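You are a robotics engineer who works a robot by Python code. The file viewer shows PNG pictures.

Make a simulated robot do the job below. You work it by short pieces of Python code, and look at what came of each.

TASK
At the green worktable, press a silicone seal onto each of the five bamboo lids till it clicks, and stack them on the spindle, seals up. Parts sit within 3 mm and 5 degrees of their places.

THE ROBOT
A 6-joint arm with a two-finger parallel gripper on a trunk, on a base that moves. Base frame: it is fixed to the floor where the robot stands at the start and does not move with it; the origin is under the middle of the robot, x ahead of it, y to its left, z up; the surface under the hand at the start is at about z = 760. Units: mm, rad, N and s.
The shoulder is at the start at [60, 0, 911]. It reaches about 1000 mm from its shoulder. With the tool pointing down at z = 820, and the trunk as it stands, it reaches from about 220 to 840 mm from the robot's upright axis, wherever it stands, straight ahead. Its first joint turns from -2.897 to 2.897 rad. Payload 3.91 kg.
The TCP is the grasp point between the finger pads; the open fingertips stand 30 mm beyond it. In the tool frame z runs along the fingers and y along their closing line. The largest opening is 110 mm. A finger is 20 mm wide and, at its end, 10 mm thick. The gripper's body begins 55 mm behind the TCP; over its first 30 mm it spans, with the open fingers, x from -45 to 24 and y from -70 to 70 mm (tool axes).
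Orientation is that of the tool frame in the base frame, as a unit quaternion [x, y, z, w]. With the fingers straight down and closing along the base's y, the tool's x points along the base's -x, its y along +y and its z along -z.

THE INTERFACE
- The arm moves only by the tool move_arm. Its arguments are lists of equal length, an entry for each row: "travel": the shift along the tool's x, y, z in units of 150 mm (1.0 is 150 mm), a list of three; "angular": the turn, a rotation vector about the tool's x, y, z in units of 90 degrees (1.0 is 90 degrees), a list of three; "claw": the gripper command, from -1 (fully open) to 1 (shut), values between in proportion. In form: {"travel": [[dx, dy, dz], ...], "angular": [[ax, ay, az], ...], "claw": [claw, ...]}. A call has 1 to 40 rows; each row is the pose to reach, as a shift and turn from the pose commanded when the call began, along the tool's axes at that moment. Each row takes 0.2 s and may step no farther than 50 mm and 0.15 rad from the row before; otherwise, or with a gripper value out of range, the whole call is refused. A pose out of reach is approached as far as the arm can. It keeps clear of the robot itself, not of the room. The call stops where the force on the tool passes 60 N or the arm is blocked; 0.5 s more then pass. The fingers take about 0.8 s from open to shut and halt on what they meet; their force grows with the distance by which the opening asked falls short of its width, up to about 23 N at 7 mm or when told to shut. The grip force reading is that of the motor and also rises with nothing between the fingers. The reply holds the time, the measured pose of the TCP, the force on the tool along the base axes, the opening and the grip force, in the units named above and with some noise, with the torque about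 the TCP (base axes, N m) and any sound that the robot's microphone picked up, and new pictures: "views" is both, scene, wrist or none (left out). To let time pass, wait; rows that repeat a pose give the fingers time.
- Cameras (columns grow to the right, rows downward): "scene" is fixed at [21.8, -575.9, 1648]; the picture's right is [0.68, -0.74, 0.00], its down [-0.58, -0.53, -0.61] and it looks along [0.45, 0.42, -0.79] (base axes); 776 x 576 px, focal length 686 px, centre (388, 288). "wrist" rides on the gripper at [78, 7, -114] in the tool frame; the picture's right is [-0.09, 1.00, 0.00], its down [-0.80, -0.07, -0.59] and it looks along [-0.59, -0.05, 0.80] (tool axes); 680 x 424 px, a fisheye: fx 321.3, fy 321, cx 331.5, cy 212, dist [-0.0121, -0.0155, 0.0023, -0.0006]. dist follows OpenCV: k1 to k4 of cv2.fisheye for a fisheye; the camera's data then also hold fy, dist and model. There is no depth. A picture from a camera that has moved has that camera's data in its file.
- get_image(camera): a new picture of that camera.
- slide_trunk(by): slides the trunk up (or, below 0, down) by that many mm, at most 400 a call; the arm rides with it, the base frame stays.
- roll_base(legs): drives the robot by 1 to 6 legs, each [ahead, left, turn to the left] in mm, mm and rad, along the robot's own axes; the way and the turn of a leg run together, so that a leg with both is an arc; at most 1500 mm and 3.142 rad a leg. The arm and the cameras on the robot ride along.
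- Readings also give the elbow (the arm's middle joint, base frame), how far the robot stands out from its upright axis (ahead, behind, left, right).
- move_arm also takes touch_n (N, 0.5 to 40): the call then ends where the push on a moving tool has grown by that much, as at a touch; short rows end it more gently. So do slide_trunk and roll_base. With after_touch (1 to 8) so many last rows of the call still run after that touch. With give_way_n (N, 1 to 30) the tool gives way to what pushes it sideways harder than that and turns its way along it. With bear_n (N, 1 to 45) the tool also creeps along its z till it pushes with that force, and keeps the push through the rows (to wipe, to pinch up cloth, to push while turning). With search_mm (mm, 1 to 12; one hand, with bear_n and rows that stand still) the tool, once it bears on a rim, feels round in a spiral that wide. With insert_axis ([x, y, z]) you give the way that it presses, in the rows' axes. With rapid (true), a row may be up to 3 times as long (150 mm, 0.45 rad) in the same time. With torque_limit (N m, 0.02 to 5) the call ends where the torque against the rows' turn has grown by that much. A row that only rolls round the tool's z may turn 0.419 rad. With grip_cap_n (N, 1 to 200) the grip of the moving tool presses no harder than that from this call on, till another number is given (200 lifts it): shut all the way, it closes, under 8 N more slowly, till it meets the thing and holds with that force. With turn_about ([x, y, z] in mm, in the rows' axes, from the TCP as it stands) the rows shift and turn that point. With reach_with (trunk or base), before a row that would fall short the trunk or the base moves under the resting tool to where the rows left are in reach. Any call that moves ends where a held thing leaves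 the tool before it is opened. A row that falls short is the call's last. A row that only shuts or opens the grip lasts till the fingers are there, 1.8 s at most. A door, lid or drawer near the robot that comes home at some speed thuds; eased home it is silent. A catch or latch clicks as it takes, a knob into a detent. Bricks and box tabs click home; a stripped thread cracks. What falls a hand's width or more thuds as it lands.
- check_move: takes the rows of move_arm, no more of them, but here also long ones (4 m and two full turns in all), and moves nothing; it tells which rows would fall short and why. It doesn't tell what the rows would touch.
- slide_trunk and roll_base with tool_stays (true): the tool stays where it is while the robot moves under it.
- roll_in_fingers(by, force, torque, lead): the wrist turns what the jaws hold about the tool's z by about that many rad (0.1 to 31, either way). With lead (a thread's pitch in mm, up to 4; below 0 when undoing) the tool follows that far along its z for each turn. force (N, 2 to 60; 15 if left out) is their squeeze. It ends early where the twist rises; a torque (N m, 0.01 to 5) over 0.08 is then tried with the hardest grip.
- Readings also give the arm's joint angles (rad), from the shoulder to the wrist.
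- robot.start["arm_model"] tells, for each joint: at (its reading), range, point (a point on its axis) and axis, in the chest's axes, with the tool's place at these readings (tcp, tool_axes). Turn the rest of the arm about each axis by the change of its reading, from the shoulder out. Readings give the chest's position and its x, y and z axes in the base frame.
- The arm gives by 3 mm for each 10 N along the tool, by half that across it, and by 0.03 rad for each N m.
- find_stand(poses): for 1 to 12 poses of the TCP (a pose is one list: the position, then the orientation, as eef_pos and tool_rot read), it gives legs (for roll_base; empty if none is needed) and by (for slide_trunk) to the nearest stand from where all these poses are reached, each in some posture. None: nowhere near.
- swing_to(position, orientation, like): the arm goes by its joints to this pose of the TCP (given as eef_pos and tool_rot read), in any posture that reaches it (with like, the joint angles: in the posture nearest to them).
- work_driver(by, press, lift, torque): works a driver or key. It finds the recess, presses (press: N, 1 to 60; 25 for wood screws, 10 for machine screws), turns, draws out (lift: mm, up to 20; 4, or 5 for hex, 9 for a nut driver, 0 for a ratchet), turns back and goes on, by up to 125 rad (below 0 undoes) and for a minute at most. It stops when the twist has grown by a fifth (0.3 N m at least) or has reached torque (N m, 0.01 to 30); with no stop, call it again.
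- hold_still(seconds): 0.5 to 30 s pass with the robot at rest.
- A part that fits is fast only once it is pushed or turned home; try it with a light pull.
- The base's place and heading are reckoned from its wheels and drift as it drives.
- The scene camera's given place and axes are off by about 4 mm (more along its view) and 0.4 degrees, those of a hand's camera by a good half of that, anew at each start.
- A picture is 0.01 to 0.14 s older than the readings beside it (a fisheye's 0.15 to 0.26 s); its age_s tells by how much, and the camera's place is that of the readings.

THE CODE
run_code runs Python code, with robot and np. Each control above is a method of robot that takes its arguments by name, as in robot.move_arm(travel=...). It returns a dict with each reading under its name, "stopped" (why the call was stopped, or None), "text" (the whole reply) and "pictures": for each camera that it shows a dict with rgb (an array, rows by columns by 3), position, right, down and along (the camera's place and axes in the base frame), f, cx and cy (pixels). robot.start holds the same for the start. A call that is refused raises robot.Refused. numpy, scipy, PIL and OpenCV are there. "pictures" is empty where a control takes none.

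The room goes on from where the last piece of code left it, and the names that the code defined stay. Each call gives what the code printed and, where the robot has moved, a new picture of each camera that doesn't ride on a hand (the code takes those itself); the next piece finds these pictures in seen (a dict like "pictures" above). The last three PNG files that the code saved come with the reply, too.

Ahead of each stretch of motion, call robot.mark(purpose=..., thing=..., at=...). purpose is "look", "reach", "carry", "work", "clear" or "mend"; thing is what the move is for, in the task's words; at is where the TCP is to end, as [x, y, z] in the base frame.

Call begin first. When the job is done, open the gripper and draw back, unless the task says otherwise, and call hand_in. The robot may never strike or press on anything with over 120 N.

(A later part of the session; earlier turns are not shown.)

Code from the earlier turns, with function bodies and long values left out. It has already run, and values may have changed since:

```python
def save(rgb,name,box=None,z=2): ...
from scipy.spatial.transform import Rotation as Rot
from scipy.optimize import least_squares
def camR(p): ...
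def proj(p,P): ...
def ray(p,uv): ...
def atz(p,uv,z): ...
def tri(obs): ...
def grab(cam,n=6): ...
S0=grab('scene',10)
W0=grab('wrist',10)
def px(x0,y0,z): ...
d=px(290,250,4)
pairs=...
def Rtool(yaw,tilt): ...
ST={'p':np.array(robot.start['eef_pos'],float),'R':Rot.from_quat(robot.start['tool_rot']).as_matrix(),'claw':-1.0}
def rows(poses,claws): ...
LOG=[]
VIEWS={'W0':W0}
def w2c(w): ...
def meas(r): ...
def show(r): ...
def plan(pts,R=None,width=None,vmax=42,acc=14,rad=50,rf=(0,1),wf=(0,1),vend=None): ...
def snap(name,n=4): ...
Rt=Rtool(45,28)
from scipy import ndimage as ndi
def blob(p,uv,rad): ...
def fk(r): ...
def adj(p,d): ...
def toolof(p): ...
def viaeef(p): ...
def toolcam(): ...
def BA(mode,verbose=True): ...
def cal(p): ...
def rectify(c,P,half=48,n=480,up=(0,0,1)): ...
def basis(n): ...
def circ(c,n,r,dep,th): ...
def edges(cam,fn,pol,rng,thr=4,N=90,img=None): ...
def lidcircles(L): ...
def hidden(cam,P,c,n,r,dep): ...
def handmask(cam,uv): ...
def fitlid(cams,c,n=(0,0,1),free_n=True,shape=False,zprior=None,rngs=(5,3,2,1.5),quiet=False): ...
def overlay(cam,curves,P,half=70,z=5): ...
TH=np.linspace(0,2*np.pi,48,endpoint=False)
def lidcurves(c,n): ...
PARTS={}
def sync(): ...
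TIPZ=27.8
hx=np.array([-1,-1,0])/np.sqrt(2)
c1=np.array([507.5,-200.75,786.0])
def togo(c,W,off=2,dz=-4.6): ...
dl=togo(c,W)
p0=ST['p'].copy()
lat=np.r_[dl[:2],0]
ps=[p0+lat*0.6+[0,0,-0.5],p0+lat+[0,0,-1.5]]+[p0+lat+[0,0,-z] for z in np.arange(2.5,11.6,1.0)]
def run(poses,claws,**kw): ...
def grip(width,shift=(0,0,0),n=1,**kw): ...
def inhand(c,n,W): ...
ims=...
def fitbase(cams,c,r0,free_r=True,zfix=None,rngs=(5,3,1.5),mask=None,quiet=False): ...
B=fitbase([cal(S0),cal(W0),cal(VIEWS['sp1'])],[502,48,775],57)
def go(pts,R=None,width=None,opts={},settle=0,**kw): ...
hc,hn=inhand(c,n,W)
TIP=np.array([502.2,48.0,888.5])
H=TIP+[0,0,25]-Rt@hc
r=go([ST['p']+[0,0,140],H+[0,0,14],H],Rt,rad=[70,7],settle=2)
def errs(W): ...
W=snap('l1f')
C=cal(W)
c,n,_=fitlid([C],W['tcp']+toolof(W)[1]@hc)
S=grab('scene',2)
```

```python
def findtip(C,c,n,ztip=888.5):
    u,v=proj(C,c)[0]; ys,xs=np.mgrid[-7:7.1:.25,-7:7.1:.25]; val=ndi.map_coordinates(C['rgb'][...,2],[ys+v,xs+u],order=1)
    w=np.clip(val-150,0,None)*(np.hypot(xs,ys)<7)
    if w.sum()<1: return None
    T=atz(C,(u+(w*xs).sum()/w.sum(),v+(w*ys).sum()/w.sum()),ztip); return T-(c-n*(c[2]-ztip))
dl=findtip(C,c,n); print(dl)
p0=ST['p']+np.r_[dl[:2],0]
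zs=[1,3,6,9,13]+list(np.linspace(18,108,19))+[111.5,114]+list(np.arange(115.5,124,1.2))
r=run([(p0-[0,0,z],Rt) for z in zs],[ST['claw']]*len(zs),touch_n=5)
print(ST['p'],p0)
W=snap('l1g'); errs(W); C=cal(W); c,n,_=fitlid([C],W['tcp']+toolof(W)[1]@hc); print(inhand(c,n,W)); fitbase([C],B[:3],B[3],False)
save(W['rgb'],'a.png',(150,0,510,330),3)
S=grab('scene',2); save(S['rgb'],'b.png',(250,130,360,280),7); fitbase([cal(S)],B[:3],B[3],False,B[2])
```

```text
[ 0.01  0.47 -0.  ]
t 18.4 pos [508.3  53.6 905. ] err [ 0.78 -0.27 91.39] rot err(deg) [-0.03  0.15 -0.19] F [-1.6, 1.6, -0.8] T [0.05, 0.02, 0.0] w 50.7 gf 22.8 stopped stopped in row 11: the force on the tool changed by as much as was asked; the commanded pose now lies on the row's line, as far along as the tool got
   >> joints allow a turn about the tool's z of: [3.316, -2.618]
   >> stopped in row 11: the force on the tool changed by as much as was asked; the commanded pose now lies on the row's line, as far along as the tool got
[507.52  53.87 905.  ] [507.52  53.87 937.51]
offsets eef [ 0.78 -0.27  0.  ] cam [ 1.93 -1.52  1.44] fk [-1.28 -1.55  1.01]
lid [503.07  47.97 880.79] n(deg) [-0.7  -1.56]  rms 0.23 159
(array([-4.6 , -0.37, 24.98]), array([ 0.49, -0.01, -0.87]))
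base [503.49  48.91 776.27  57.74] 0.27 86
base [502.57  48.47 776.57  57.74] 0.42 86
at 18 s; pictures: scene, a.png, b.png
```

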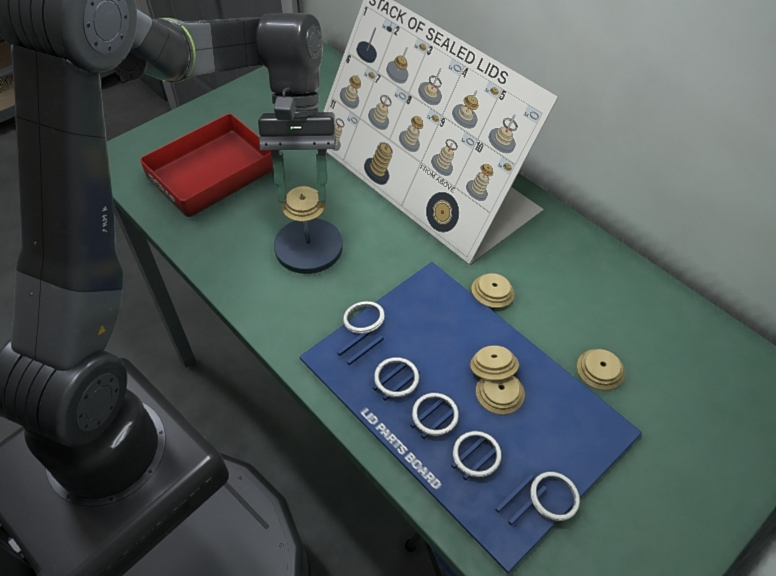

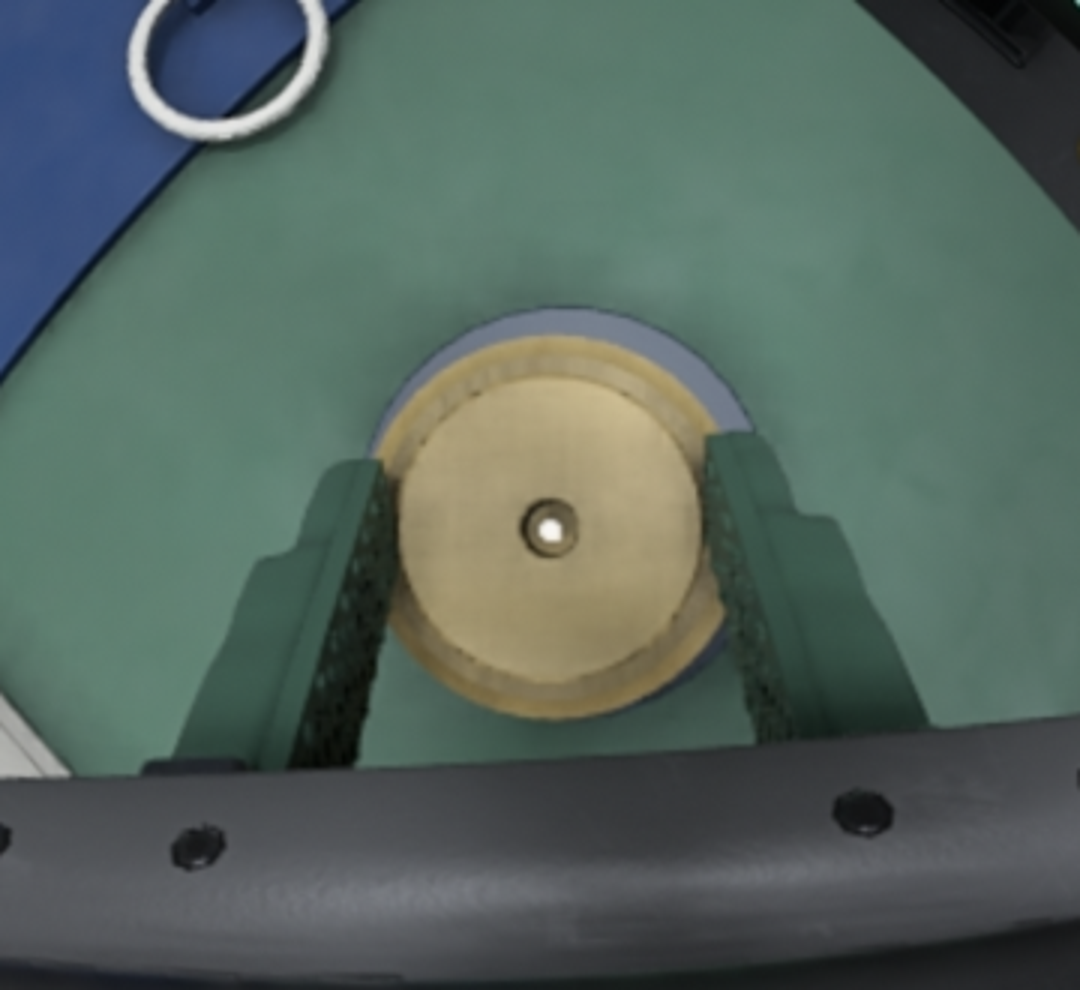

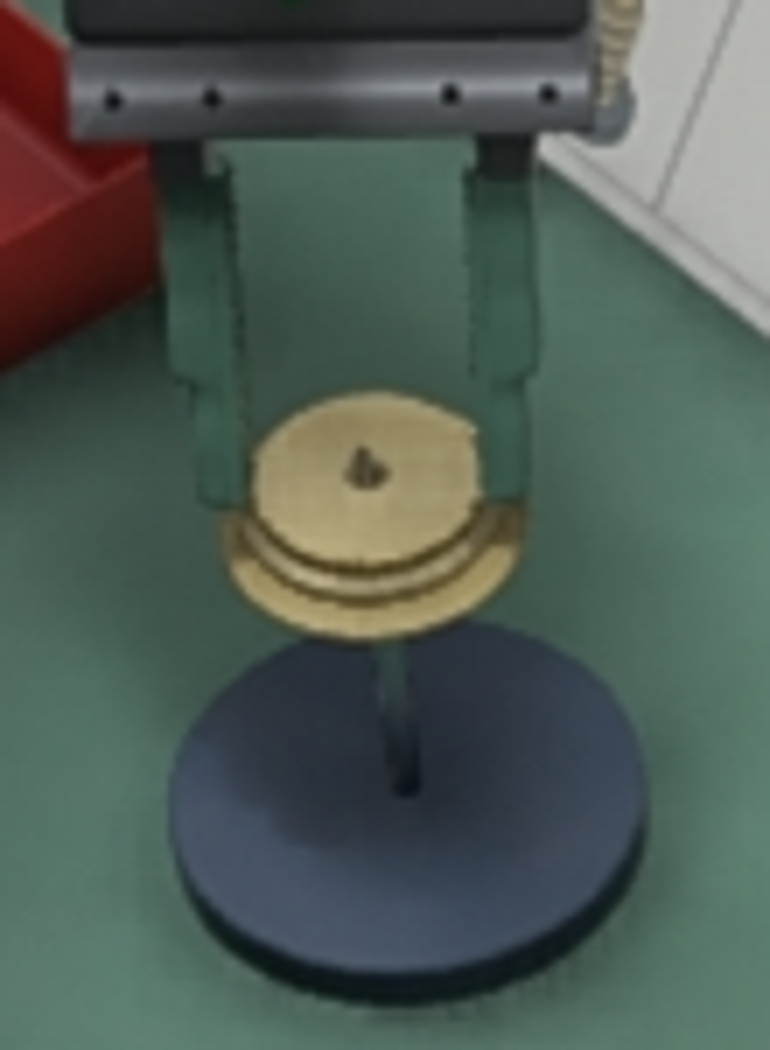

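```python
p0=ST['p']+[-0.5,0.6,0]
zs=[1,3,6]+list(np.linspace(10,75,14))+[78.5,81]+list(np.arange(82.5,91,1.2))
r=run([(p0-[0,0,z],Rt) for z in zs],[ST['claw']]*len(zs),touch_n=8)
print(ST['p'],p0)
W=snap('l1h'); errs(W); C=cal(W); c,n,_=fitlid([C],W['tcp']+toolof(W)[1]@hc); print(inhand(c,n,W)); fitbase([C],B[:3],B[3],False)
save(W['rgb'],'a.png',(150,0,510,330),3)
S=grab('scene',2); save(S['rgb'],'b.png',(250,130,360,280),7); fitbase([cal(S)],B[:3],B[3],False,B[2])
```

```text
t 24.4 pos [507.9  51.8 818.5] err [ 0.88 -2.67  4.4 ] rot err(deg) [-0.02  0.19 -0.04] F [0.2, 1.3, -0.5] T [0.03, 0.01, -0.04] w 50.7 gf 22.5 stopped stopped in row 27: the force on the tool changed by as much as was asked; the commanded pose now lies on the row's line, as far along as the tool got
   >> joints allow a turn about the tool's z of: [3.316, -2.618]
   >> stopped in row 27: the force on the tool changed by as much as was asked; the commanded pose now lies on the row's line, as far along as the tool got
[507.02  54.47 818.5 ] [507.02  54.47 905.  ]
offsets eef [ 0.88 -2.67  0.  ] cam [ 1.28 -1.03  0.64] fk [-1.52 -1.32  0.5 ]
lid [502.61  46.15 794.46] n(deg) [ 0.02 -0.51]  rms 0.21 150
(array([-4.49, -0.33, 24.85]), array([ 0.48, -0.  , -0.88]))
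base [502.65  46.93 775.82  57.74] 0.17 91
base [502.77  48.55 776.57  57.74] 0.24 80
at 24 s; pictures: scene, a.png, b.png
```

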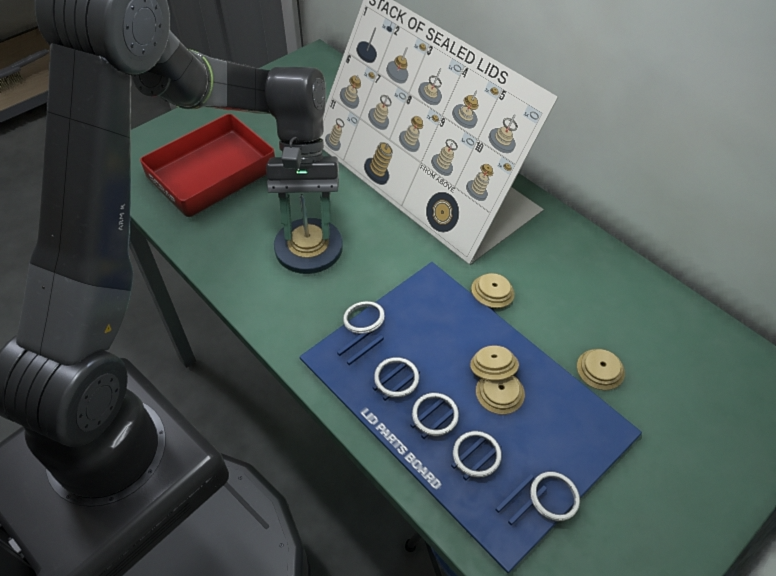

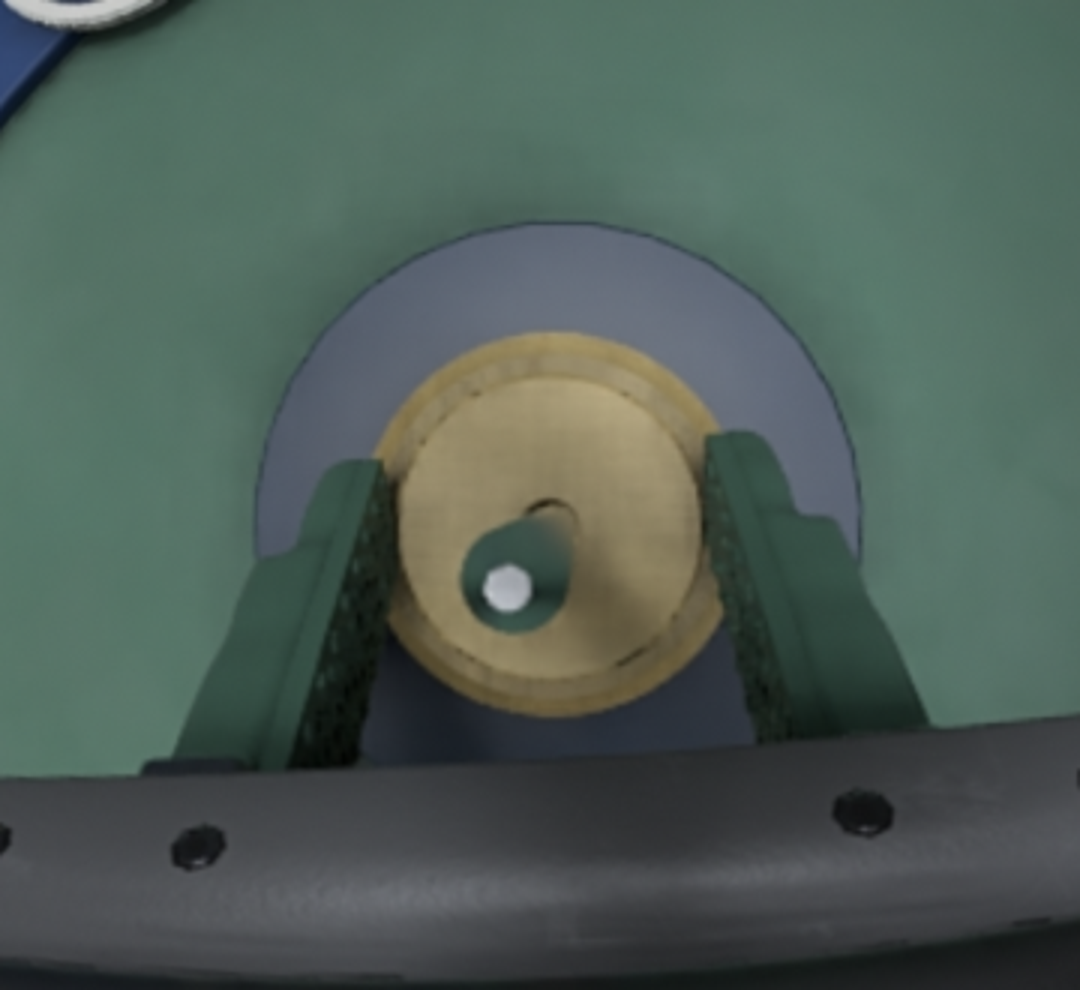

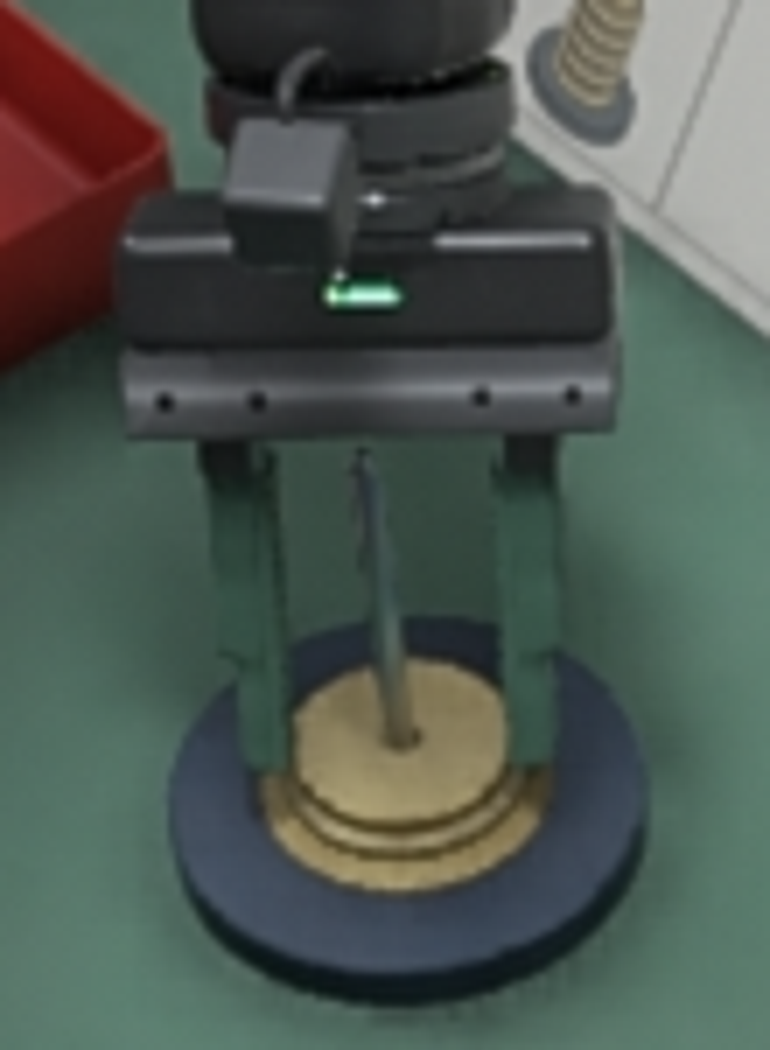

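```python
RG={k:tri([(cal(S0),pairs[k][0]),(cal(W0),pairs[k][1])])[0] for k in ['R1','R2','R3','R4']}; RG['R5']=atz(cal(S0),d(1061,983),777); print(RG)
ims=[rectify(cal(VIEWS[v]) if v!='S' else cal(S0),RG[k],40) for v,k in [('l1b','R1'),('l1e','R1'),('l1e','R2'),('W0','R2'),('S','R1'),('S','R5')]]
save(np.vstack([np.hstack(ims[:3]),np.hstack(ims[3:])]),'a.png',None,1)
```

```text
{'R1': array([ 456.85, -127.32,  776.46]), 'R2': array([ 410.16, -238.39,  781.21]), 'R3': array([ 402.82, -318.51,  780.72]), 'R4': array([ 395.94, -397.88,  781.27]), 'R5': array([ 420.59, -507.58,  777.  ])}
view angle 32.2 dist 211.0
view angle 26.3 dist 188.0
view angle 29.9 dist 189.0
view angle 48.8 dist 566.0
view angle 35.8 dist 1066.0
view angle 25.0 dist 953.0
at 24 s; pictures: a.png
```

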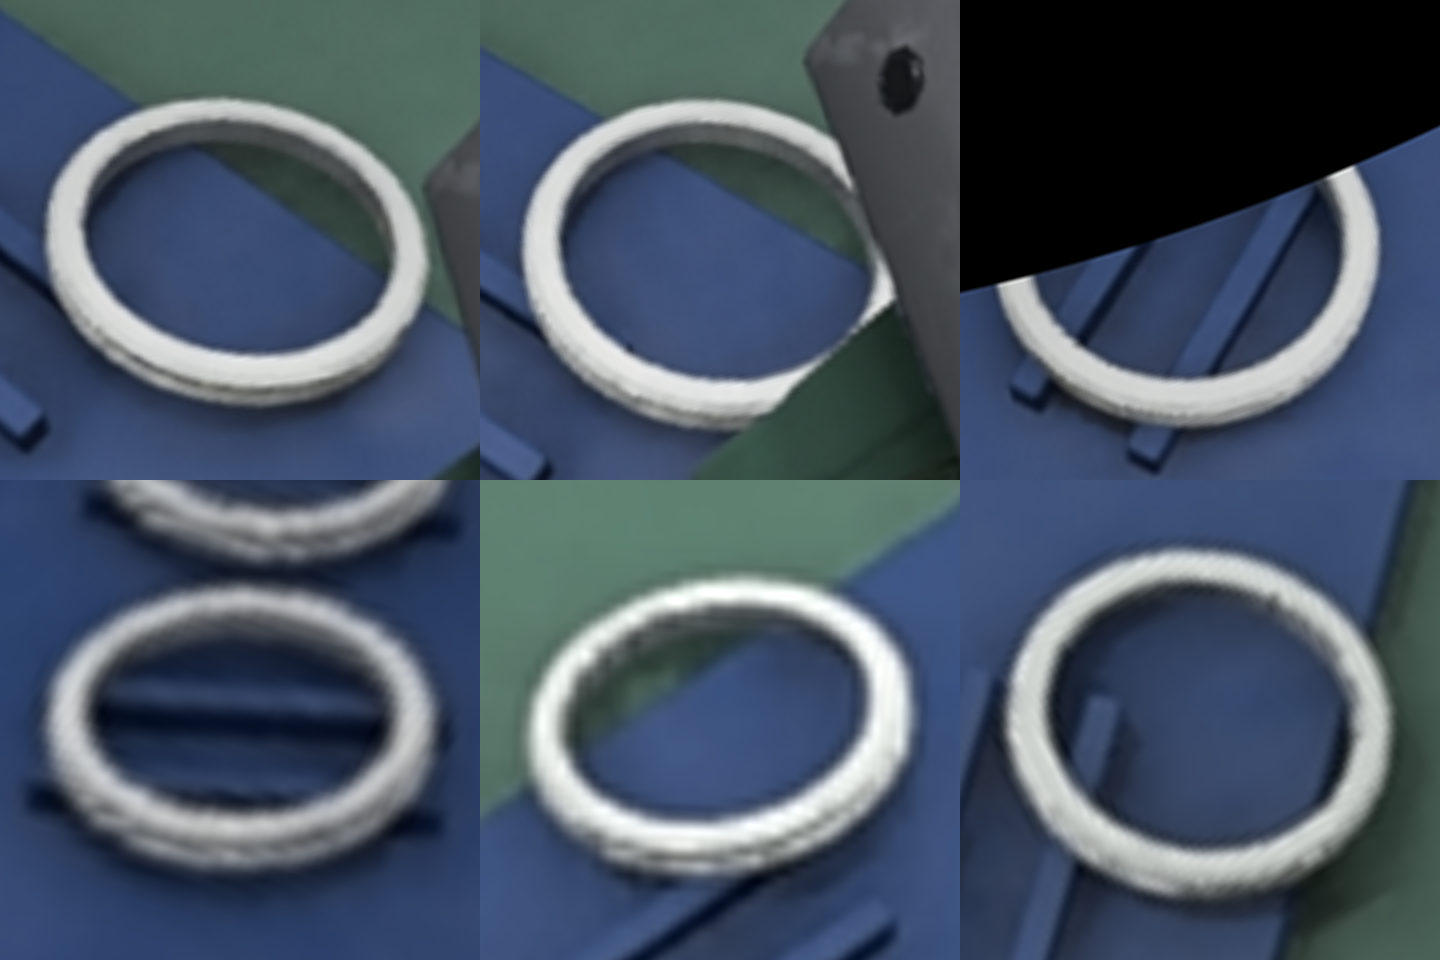

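```python
RING=dict(ri=25.8,ro=32.0,du=1.5,dl=4.5)
def ringpts(cam,c,n,L,k,th):
    if k==0: return circ(c,n,L['ri'],0,th)
    n=np.array(n)/np.linalg.norm(n); P=circ(c,n,L['ro'],0,th); near=((cam['position']-P)*(P-c)).sum(1)>0
    return P-np.where(near,L['dl'],L['du'])[:,None]*n
def fitring(cams,c,n=(0,0,1),free_n=True,shape=False,zprior=None,rngs=(5,3,2,1.5),quiet=False):
    c=np.array(c,float); a_,b_,n0=basis(n); K=['ri','ro','du','dl']; x=np.r_[c,0,0,[RING[k] for k in K]]; x0=x.copy()
    un=lambda x:(x[:3],n0+a_*x[3]+b_*x[4],dict(zip(K,x[5:])))
    for rng in rngs:
        c,n,L=un(x); E=[]
        for cam in cams:
            for k,pol in ((0,1),(1,-1)):
                e_=edges(cam,lambda th:ringpts(cam,c,n,L,k,th),pol,rng if cam.get('model') else min(rng,3),thr=8,N=120,img=cam['rgb'].min(2))
                if len(e_): e_=e_[~handmask(cam,e_[:,1:3])]
                if len(e_): E.append((cam,k,e_))
        def res(x):
            c,n,L=un(x)
            o=[((proj(cam,ringpts(cam,c,n,L,k,e_[:,0]))-e_[:,1:3])*e_[:,3:5]).sum(1) for cam,k,e_ in E]
            o=[np.sign(q)*0.3*np.sqrt(np.log1p((q/0.3)**2)) for q in o]
            o.append(x[3:5]*(0.01 if free_n else 1e3)); o.append((x[5:]-x0[5:])*(0.01 if shape else 300))
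            if zprior is not None: o.append([(x[2]-zprior)*100])
            return np.concatenate(o)
        s=least_squares(res,x); x=s.x
    c,n,L=un(x); n=n/np.linalg.norm(n)
    if not quiet: print('ring',c,'n(deg)',np.degrees(n[:2]),{k:round(float(v),2) for k,v in L.items()} if shape else '','rms',np.sqrt(np.mean(s.fun**2)).round(2),len(s.fun))
    return c,n,L
def ringcurves(cam,c,n): return [ringpts(cam,c,n,RING,k,TH) for k in (0,1)]
cs=[cal(S0)]+[cal(VIEWS[v]) for v in ['W0','sp1','l1a','l1b','l1e']]
c_,n_,L=fitring(cs,RG['R1']+[0,0,1],(0.1,0.2,1),shape=True); RING.update(L); PARTS['R1']=(c_,n_)
fitring([cs[0],cs[1],cs[3]],RG['R2'],shape=True)
for k in ['R2','R3','R4']: PARTS[k]=fitring(cs[:2],RG[k])[:2]
PARTS['R5']=fitring(cs[:1],RG['R5'],(0.1,-0.2,1),zprior=777.5)[:2]
fitring(cs[:1],RG['R5'],(0.1,-0.2,1))
for cam in cs[2:]: fitring([cam],*PARTS['R1'])
save(np.hstack([overlay(cs[4],ringcurves(cs[4],*PARTS['R1']),PARTS['R1'][0]),overlay(cs[0],ringcurves(cs[0],*PARTS['R5']),PARTS['R5'][0],35,10)]),'a.png',None,1)
```

```text
ring [ 456.42 -126.81  779.24] n(deg) [ 0.64 12.37] {'ri': 26.06, 'ro': 31.57, 'du': 0.25, 'dl': 5.18} rms 0.21 1133
ring [ 409.88 -238.74  783.1 ] n(deg) [-0.08  0.06] {'ri': 26.04, 'ro': 31.45, 'du': -0.4, 'dl': 5.71} rms 0.2 658
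ring [ 409.96 -238.75  783.09] n(deg) [-0.23  0.42]  rms 0.22 485
ring [ 403.06 -318.34  782.98] n(deg) [-0.44  0.04]  rms 0.22 484
ring [ 396.16 -397.9   782.62] n(deg) [-0.73 -0.64]  rms 0.27 473
ring [ 421.65 -507.52  777.5 ] n(deg) [ 5.34 -5.24]  rms 0.19 244
ring [ 420.43 -507.74  780.19] n(deg) [ 5.77 -5.27]  rms 0.19 243
ring [ 456.29 -127.17  779.16] n(deg) [ 0.79 12.73]  rms 0.17 246
ring [ 456.42 -127.1   779.42] n(deg) [ 0.53 12.26]  rms 0.14 139
ring [ 456.39 -126.56  778.91] n(deg) [ 0.81 12.14]  rms 0.14 235
ring [ 457.59 -128.91  779.83] n(deg) [ 0.77 12.1 ]  rms 0.13 157
at 24 s; pictures: a.png
```

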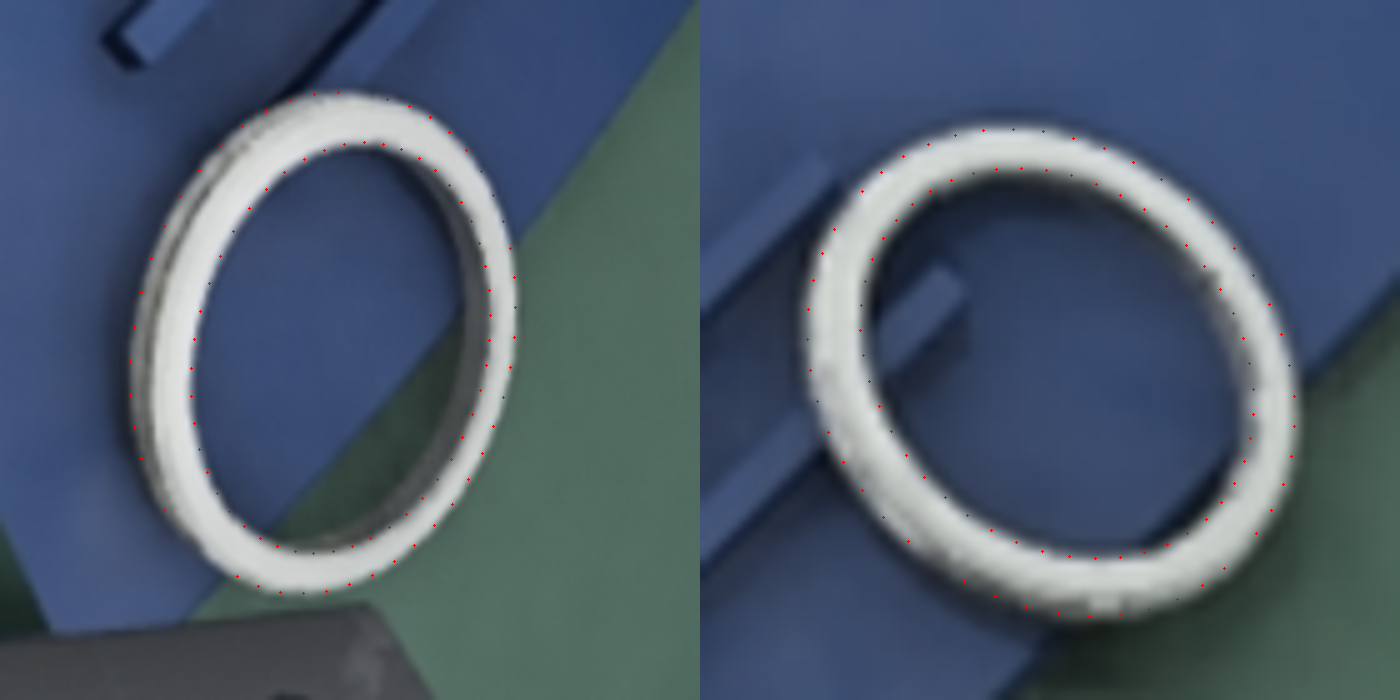

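```python
def corner_tcp(c,R,off,dz,n=np.array([0,0,1.])):
    h_=R[:,0]-n*(R[:,0]@n); h_/=np.linalg.norm(h_); return c-off*h_+n*dz-R@np.array([-9.5,0,TIPZ])
G=corner_tcp(PARTS['R2'][0],Rt,2.5,-8.5); print(G)
robot.mark(purpose='clear',thing='first bamboo lid',at=(ST['p']+[0,0,125]).tolist())
r=grip(62)
robot.mark(purpose='reach',thing='first silicone seal',at=G.tolist())
r=go([np.r_[ST['p'][:2],965],G+[10,30,130],G+[0,0,17]],Rt,width=76,rad=[40,70],wf=(0,0.3),settle=2)
W=snap('r2a'); errs(W); C=cal(W); c,n,_=fitring([C],*PARTS['R2']); c,n,_=fitring([C],c,free_n=False)
print('to go',corner_tcp(c,toolof(W)[1],2.5,-8.5)-W['tcp'])
save(overlay(C,ringcurves(C,c,n),c,120,4),'a.png',None,1)
```

```text
[ 415.03 -233.68  803.6 ]
t 25.4 pos [508.   51.3 818.3] err [ 0.98 -3.17 -0.2 ] rot err(deg) [-0.15  0.13 -0.12] F [0.5, -0.8, 0.7] T [-0.05, 0.02, 0.02] w 61.9 gf 0.0 stopped None
   >> mean force: [-0.56, 0.52, 0.1]
   >> joints allow a turn about the tool's z of: [3.316, -2.618]
t 29.3 pos [ 414.3 -235.9  822.3] err [-0.73 -2.22  1.7 ] rot err(deg) [ 0.11  0.09 -0.2 ] F [0.3, 0.1, 0.8] T [0.02, -0.02, 0.0] w 75.7 gf 0.1 stopped None
   >> mean force: [0.04, 0.11, 0.13]
   >> joints allow a turn about the tool's z of: [3.665, -2.269]
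offsets eef [-0.73 -2.22  1.7 ] cam [-0.21 -2.73  0.23] fk [-1.45 -2.61  1.32]
ring [ 409.07 -239.98  786.03] n(deg) [-2.55 -2.4 ]  rms 0.23 237
ring [ 409.29 -239.76  786.12] n(deg) [-0. -0.]  rms 0.24 237
to go [  0.16   1.17 -15.68]
at 29 s; pictures: scene, a.png
```

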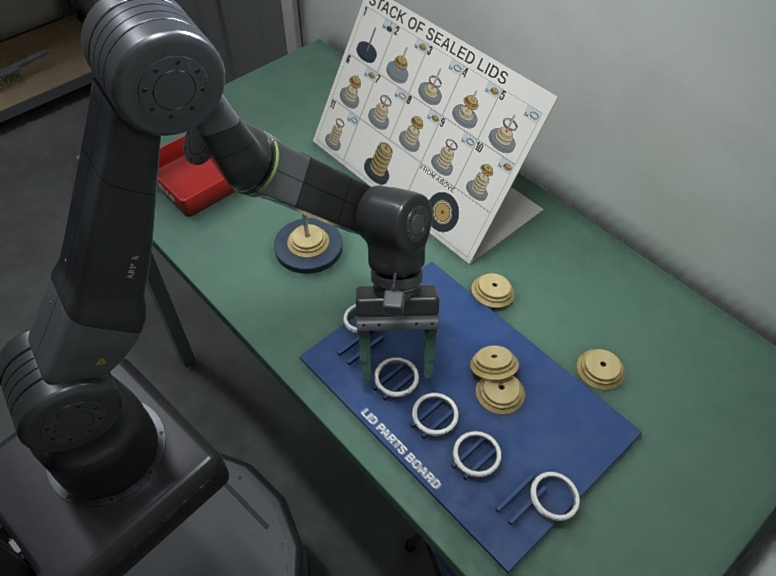

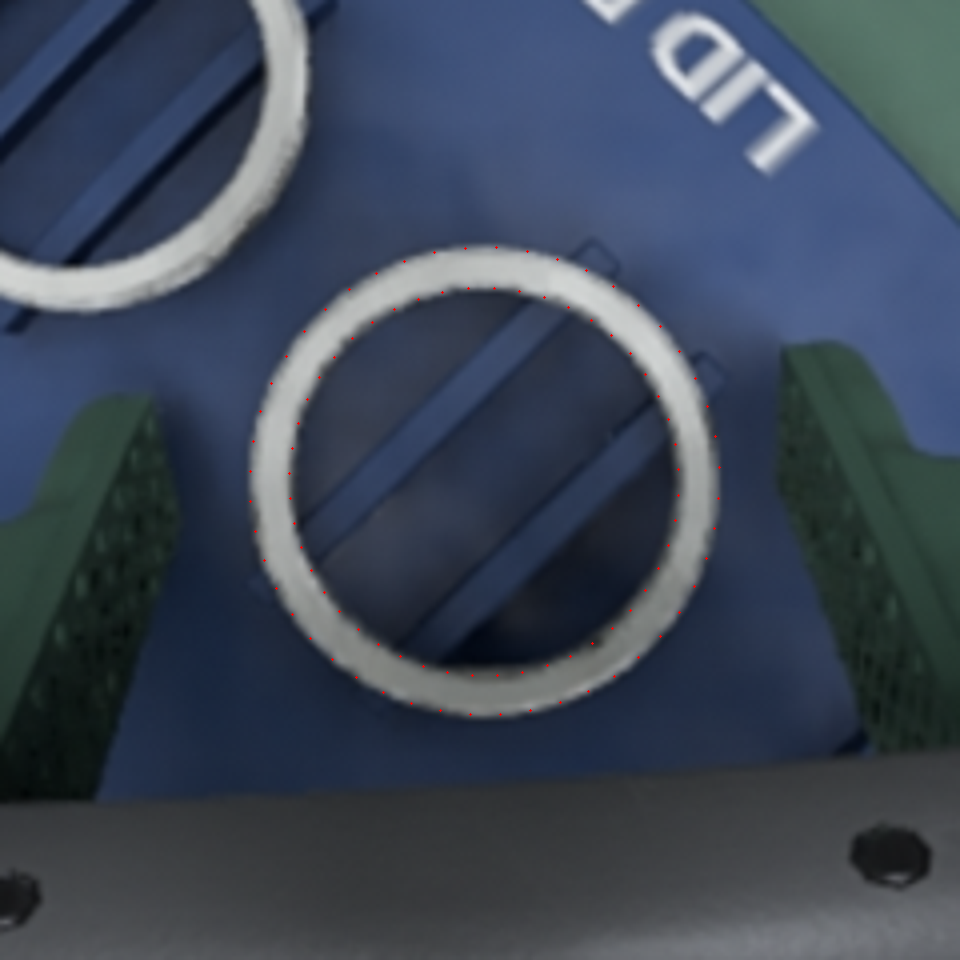

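```python
ST['p']=ST['p']+[0,-1.8,0.8]
r=go([ST['p']+[0.2,1.1,-17.8]],Rt,acc=5,settle=1)
r=grip(50)
W=snap('r2b'); errs(W); C=cal(W)
c,n,L=fitring([C],PARTS['R2'][0],free_n=False,shape=True,zprior=783.1+(W['tcp'][2]-ST['p'][2]))
print(inhand(c,n,W))
save(overlay(C,ringcurves(C,c,n),c,100,5),'a.png',None,1)
S=grab('scene',2); save(S['rgb'],'b.png',(350,325,450,415),10)
```

```text
t 30.6 pos [ 415.2 -234.5  801.8] err [-0.03 -0.12 -1.8 ] rot err(deg) [ 0.01  0.05 -0.18] F [0.3, -0.8, -0.2] T [-0.01, 0.01, 0.0] w 75.7 gf 0.1 stopped None
   >> joints allow a turn about the tool's z of: [3.665, -2.269]
t 31.4 pos [ 415.4 -234.2  802.1] err [ 0.17  0.18 -1.5 ] rot err(deg) [ 0.09  0.23 -0.07] F [0.3, -0.2, -0.7] T [0.0, 0.0, 0.01] w 62.4 gf 23.0 stopped None
   >> mean force: [-0.22, 0.01, 0.1]
   >> joints allow a turn about the tool's z of: [3.665, -2.269]
offsets eef [ 0.17  0.18 -1.5 ] cam [ 0.34 -0.63 -1.17] fk [-1.18 -0.08 -0.37]
ring [ 409.78 -239.98  781.6 ] n(deg) [-0. -0.] {'ri': 26.47, 'ro': 32.0, 'du': -0.18, 'dl': 5.18} rms 0.2 210
(array([-2.53, -0.22, 21.88]), array([ 0.47,  0.  , -0.88]))
at 31 s; pictures: scene, a.png, b.png
```

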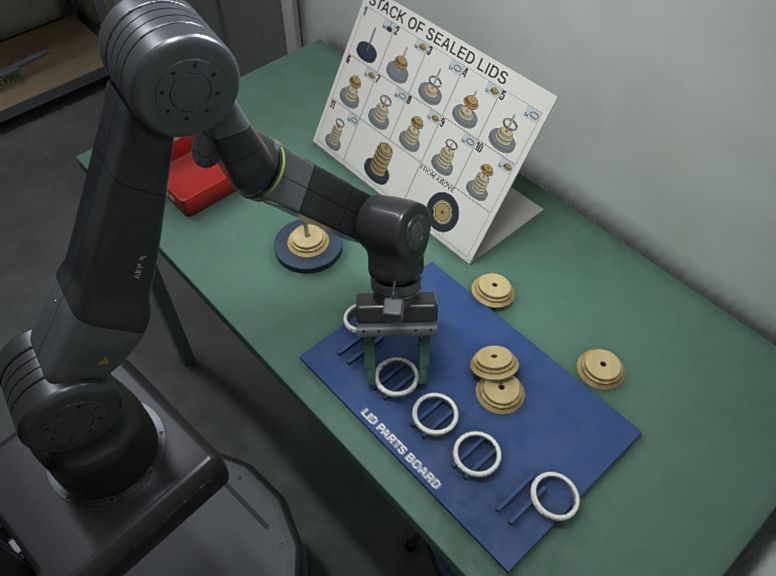

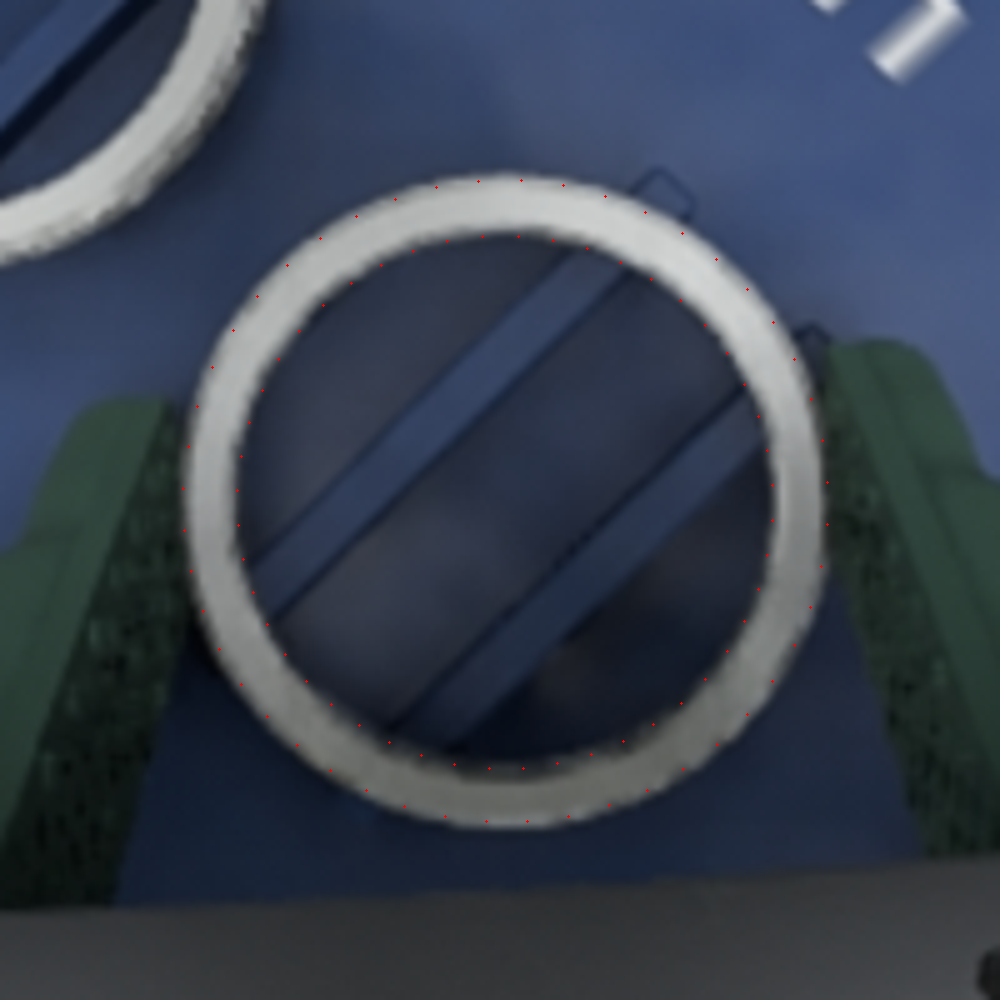

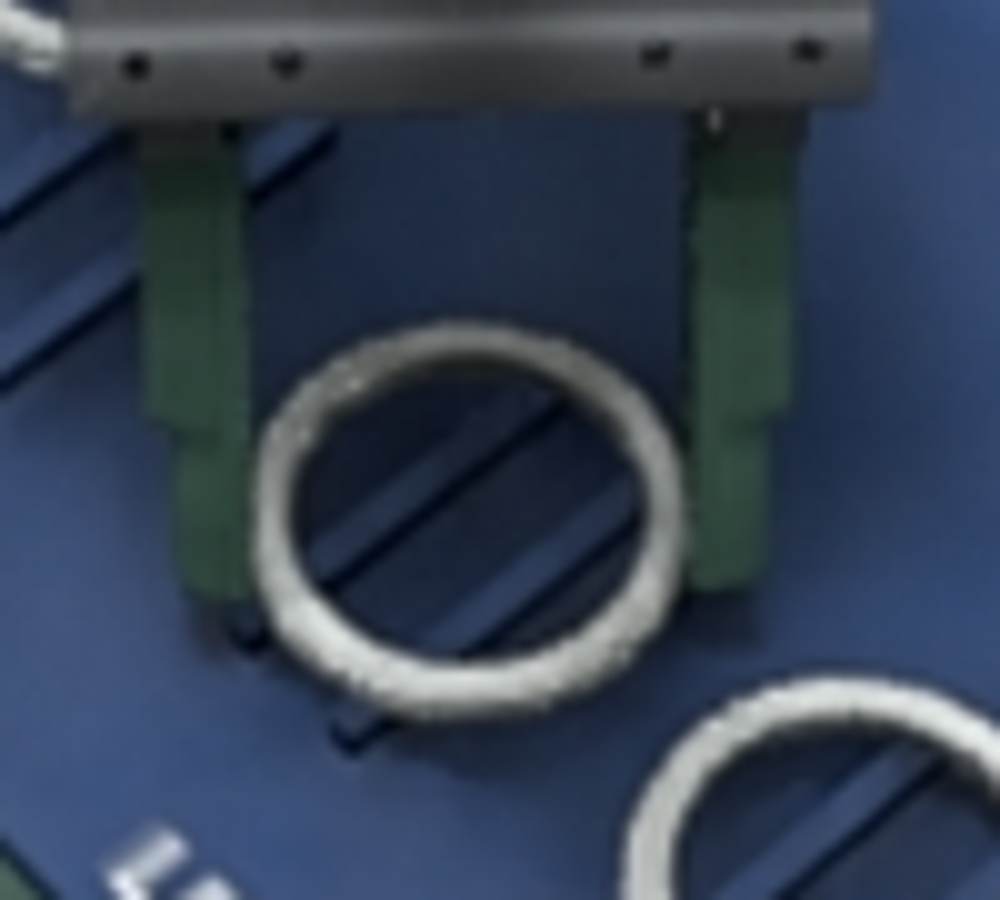

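```python
RINGM=dict(RING); RINGT=dict(ri=26.47,ro=32.0,du=-0.18,dl=5.18); RING.update(RINGT)
hc,hn=inhand(c,n,W)
print(fitbase([cal(S)],B[:3],B[3],False,B[2]))
AX=np.array([502.3,47.7]); ZL=795.0
H=np.r_[AX,ZL+12]-Rt@hc; print(H)
robot.mark(purpose='carry',thing='first silicone seal',at=(H-[0,0,11]).tolist())
r=go([ST['p']+[0,0,135],np.r_[H[:2],975],H],Rt,rad=[65,45],settle=2,acc=11)
W=snap('r2c'); errs(W); C=cal(W); c,n,_=fitring([C],W['tcp']+toolof(W)[1]@hc,free_n=False,rngs=(2,1.5)); print(inhand(c,n,W))
b_=fitbase([C],B[:3],B[3],False)
save(overlay(C,ringcurves(C,c,n)+[circ(np.r_[b_[:2],b_[2]+18.6],(0,0,1),25.3,0,TH[::2])],c,110,5),'a.png',None,1)
S=grab('scene',2); save(S['rgb'],'b.png',(265,190,355,280),10)
```

```text
base [502.53  48.42 776.57  57.74] 0.37 56
[502.53  48.42 776.57  57.74]
[507.83  53.54 827.51]
t 35.9 pos [508.5  53.2 826.9] err [ 0.67 -0.34 -0.61] rot err(deg) [ 0.07  0.19 -0.22] F [0.4, 0.4, 0.3] T [0.0, -0.02, 0.01] w 62.4 gf 23.1 stopped None
   >> mean force: [0.08, 0.04, -0.31]
   >> joints allow a turn about the tool's z of: [3.316, -2.618]
offsets eef [ 0.67 -0.34 -0.61] cam [ 0.78 -0.56 -2.18] fk [ 0.63 -0.77  0.03]
ring [502.97  47.45 806.18] n(deg) [ 0. -0.]  rms 0.25 204
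(array([-2.71, -0.26, 22.04]), array([ 0.47,  0.  , -0.88]))
base [501.73  46.85 775.43  57.74] 0.17 93
at 36 s; pictures: scene, a.png, b.png
```

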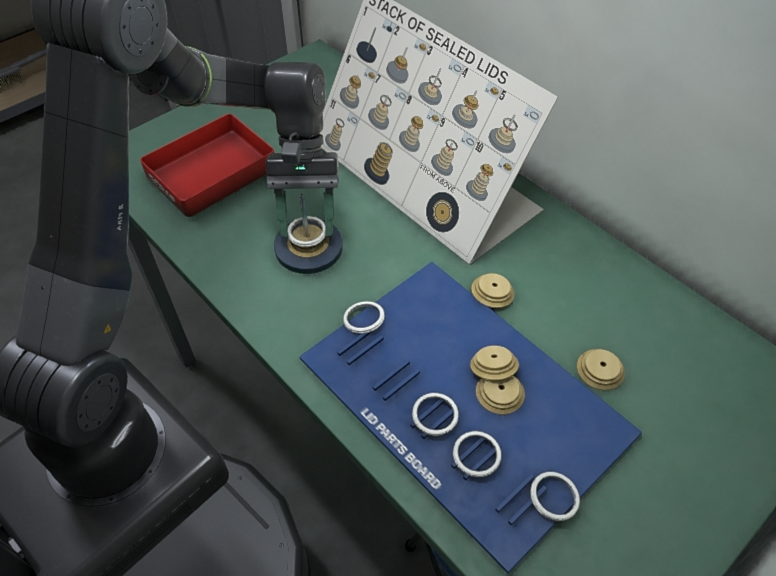

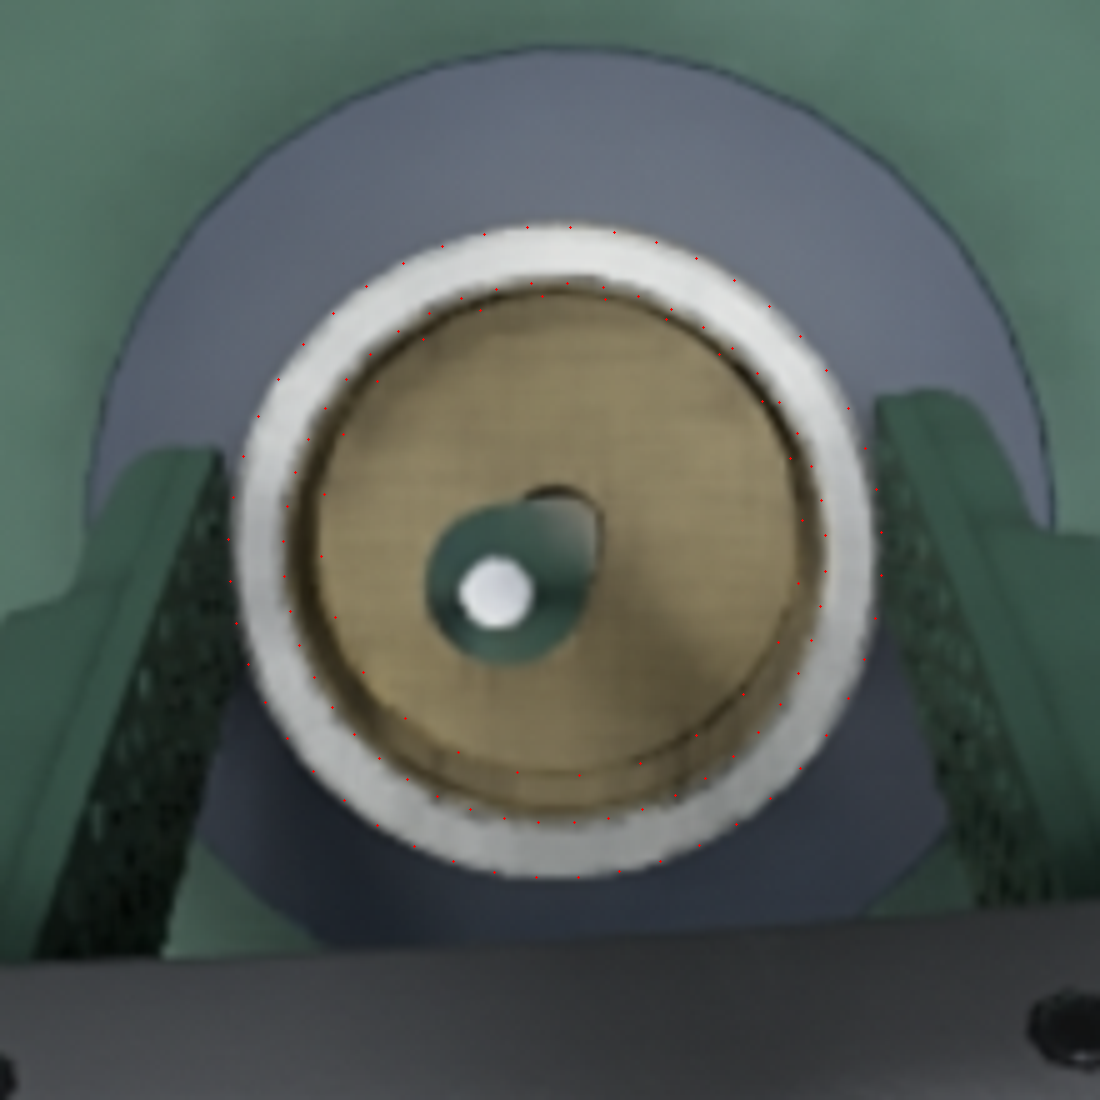

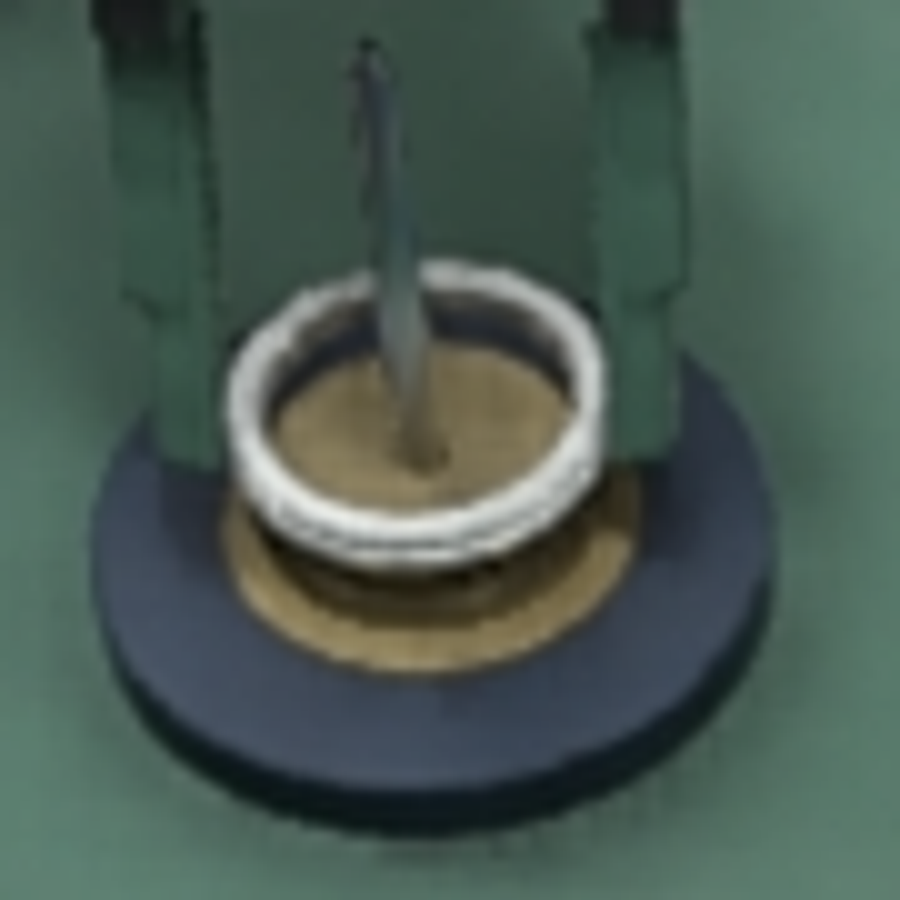

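```python
def fitplug(C,c,rngs=(2.5,1.5,1.2)):
    x=np.r_[c[:2],25.1]; z=c[2]
    for rng in rngs:
        e_=edges(C,lambda th:circ(np.r_[x[:2],z],(0,0,1),x[2],0,th),-1,rng,thr=3,N=120); e_=e_[~handmask(C,e_[:,1:3])]
        s=least_squares(lambda y:np.r_[((proj(C,circ(np.r_[y[:2],z],(0,0,1),y[2],0,e_[:,0]))-e_[:,1:3])*e_[:,3:5]).sum(1),(y[2]-25.1)*2],x,loss='soft_l1',f_scale=0.3); x=s.x
    print('plug',x,np.sqrt(np.mean(s.fun**2)).round(2),len(s.fun)); return np.r_[x[:2],z]
pl=fitplug(C,np.r_[b_[:2],b_[2]+18.6]); dl=pl-c; print(dl)
p0=ST['p']+np.r_[dl[:2],0]
zs=[0.5,1.5,2.5]+list(np.arange(3.5,19.6,1.0))
robot.mark(purpose='work',thing='first silicone seal',at=(p0-[0,0,12]).tolist())
r=run([(p0-[0,0,z],Rt) for z in zs],[ST['claw']]*len(zs),touch_n=25)
print(ST['p'],p0)
W=snap('r2d'); errs(W); C=cal(W); c,n,_=fitring([C],W['tcp']+toolof(W)[1]@hc,free_n=False,rngs=(3,2,1.5)); print(inhand(c,n,W))
b_=fitbase([C],B[:3],B[3],False)
save(overlay(C,[],c,110,5),'a.png',None,1)
S=grab('scene',2); save(S['rgb'],'b.png',(265,190,355,280),10)
```

```text
plug [501.84  46.19  24.95] 0.39 113
[ -1.13  -1.25 -12.14]
t 40.2 pos [508.9  52.7 812.8] err [2.19 0.41 4.79] rot err(deg) [-0.03  0.3   0.05] F [0.5, 1.3, 16.1] T [-0.05, 0.08, 0.04] w 62.4 gf 22.9 stopped None
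   >> joints allow a turn about the tool's z of: [3.316, -2.618]
   >> heard: snap
[506.71  52.29 808.01] [506.71  52.29 827.51]
offsets eef [2.19 0.41 4.79] cam [2.22 0.99 3.61] fk [1.56 0.35 5.46]
ring [503.44  47.   793.26] n(deg) [-0.  0.]  rms 0.29 217
(array([-2.28, -0.18, 20.95]), array([ 0.47,  0.  , -0.88]))
base [503.88  47.56 775.57  57.74] 0.18 86
at 40 s; pictures: scene, a.png, b.png
```

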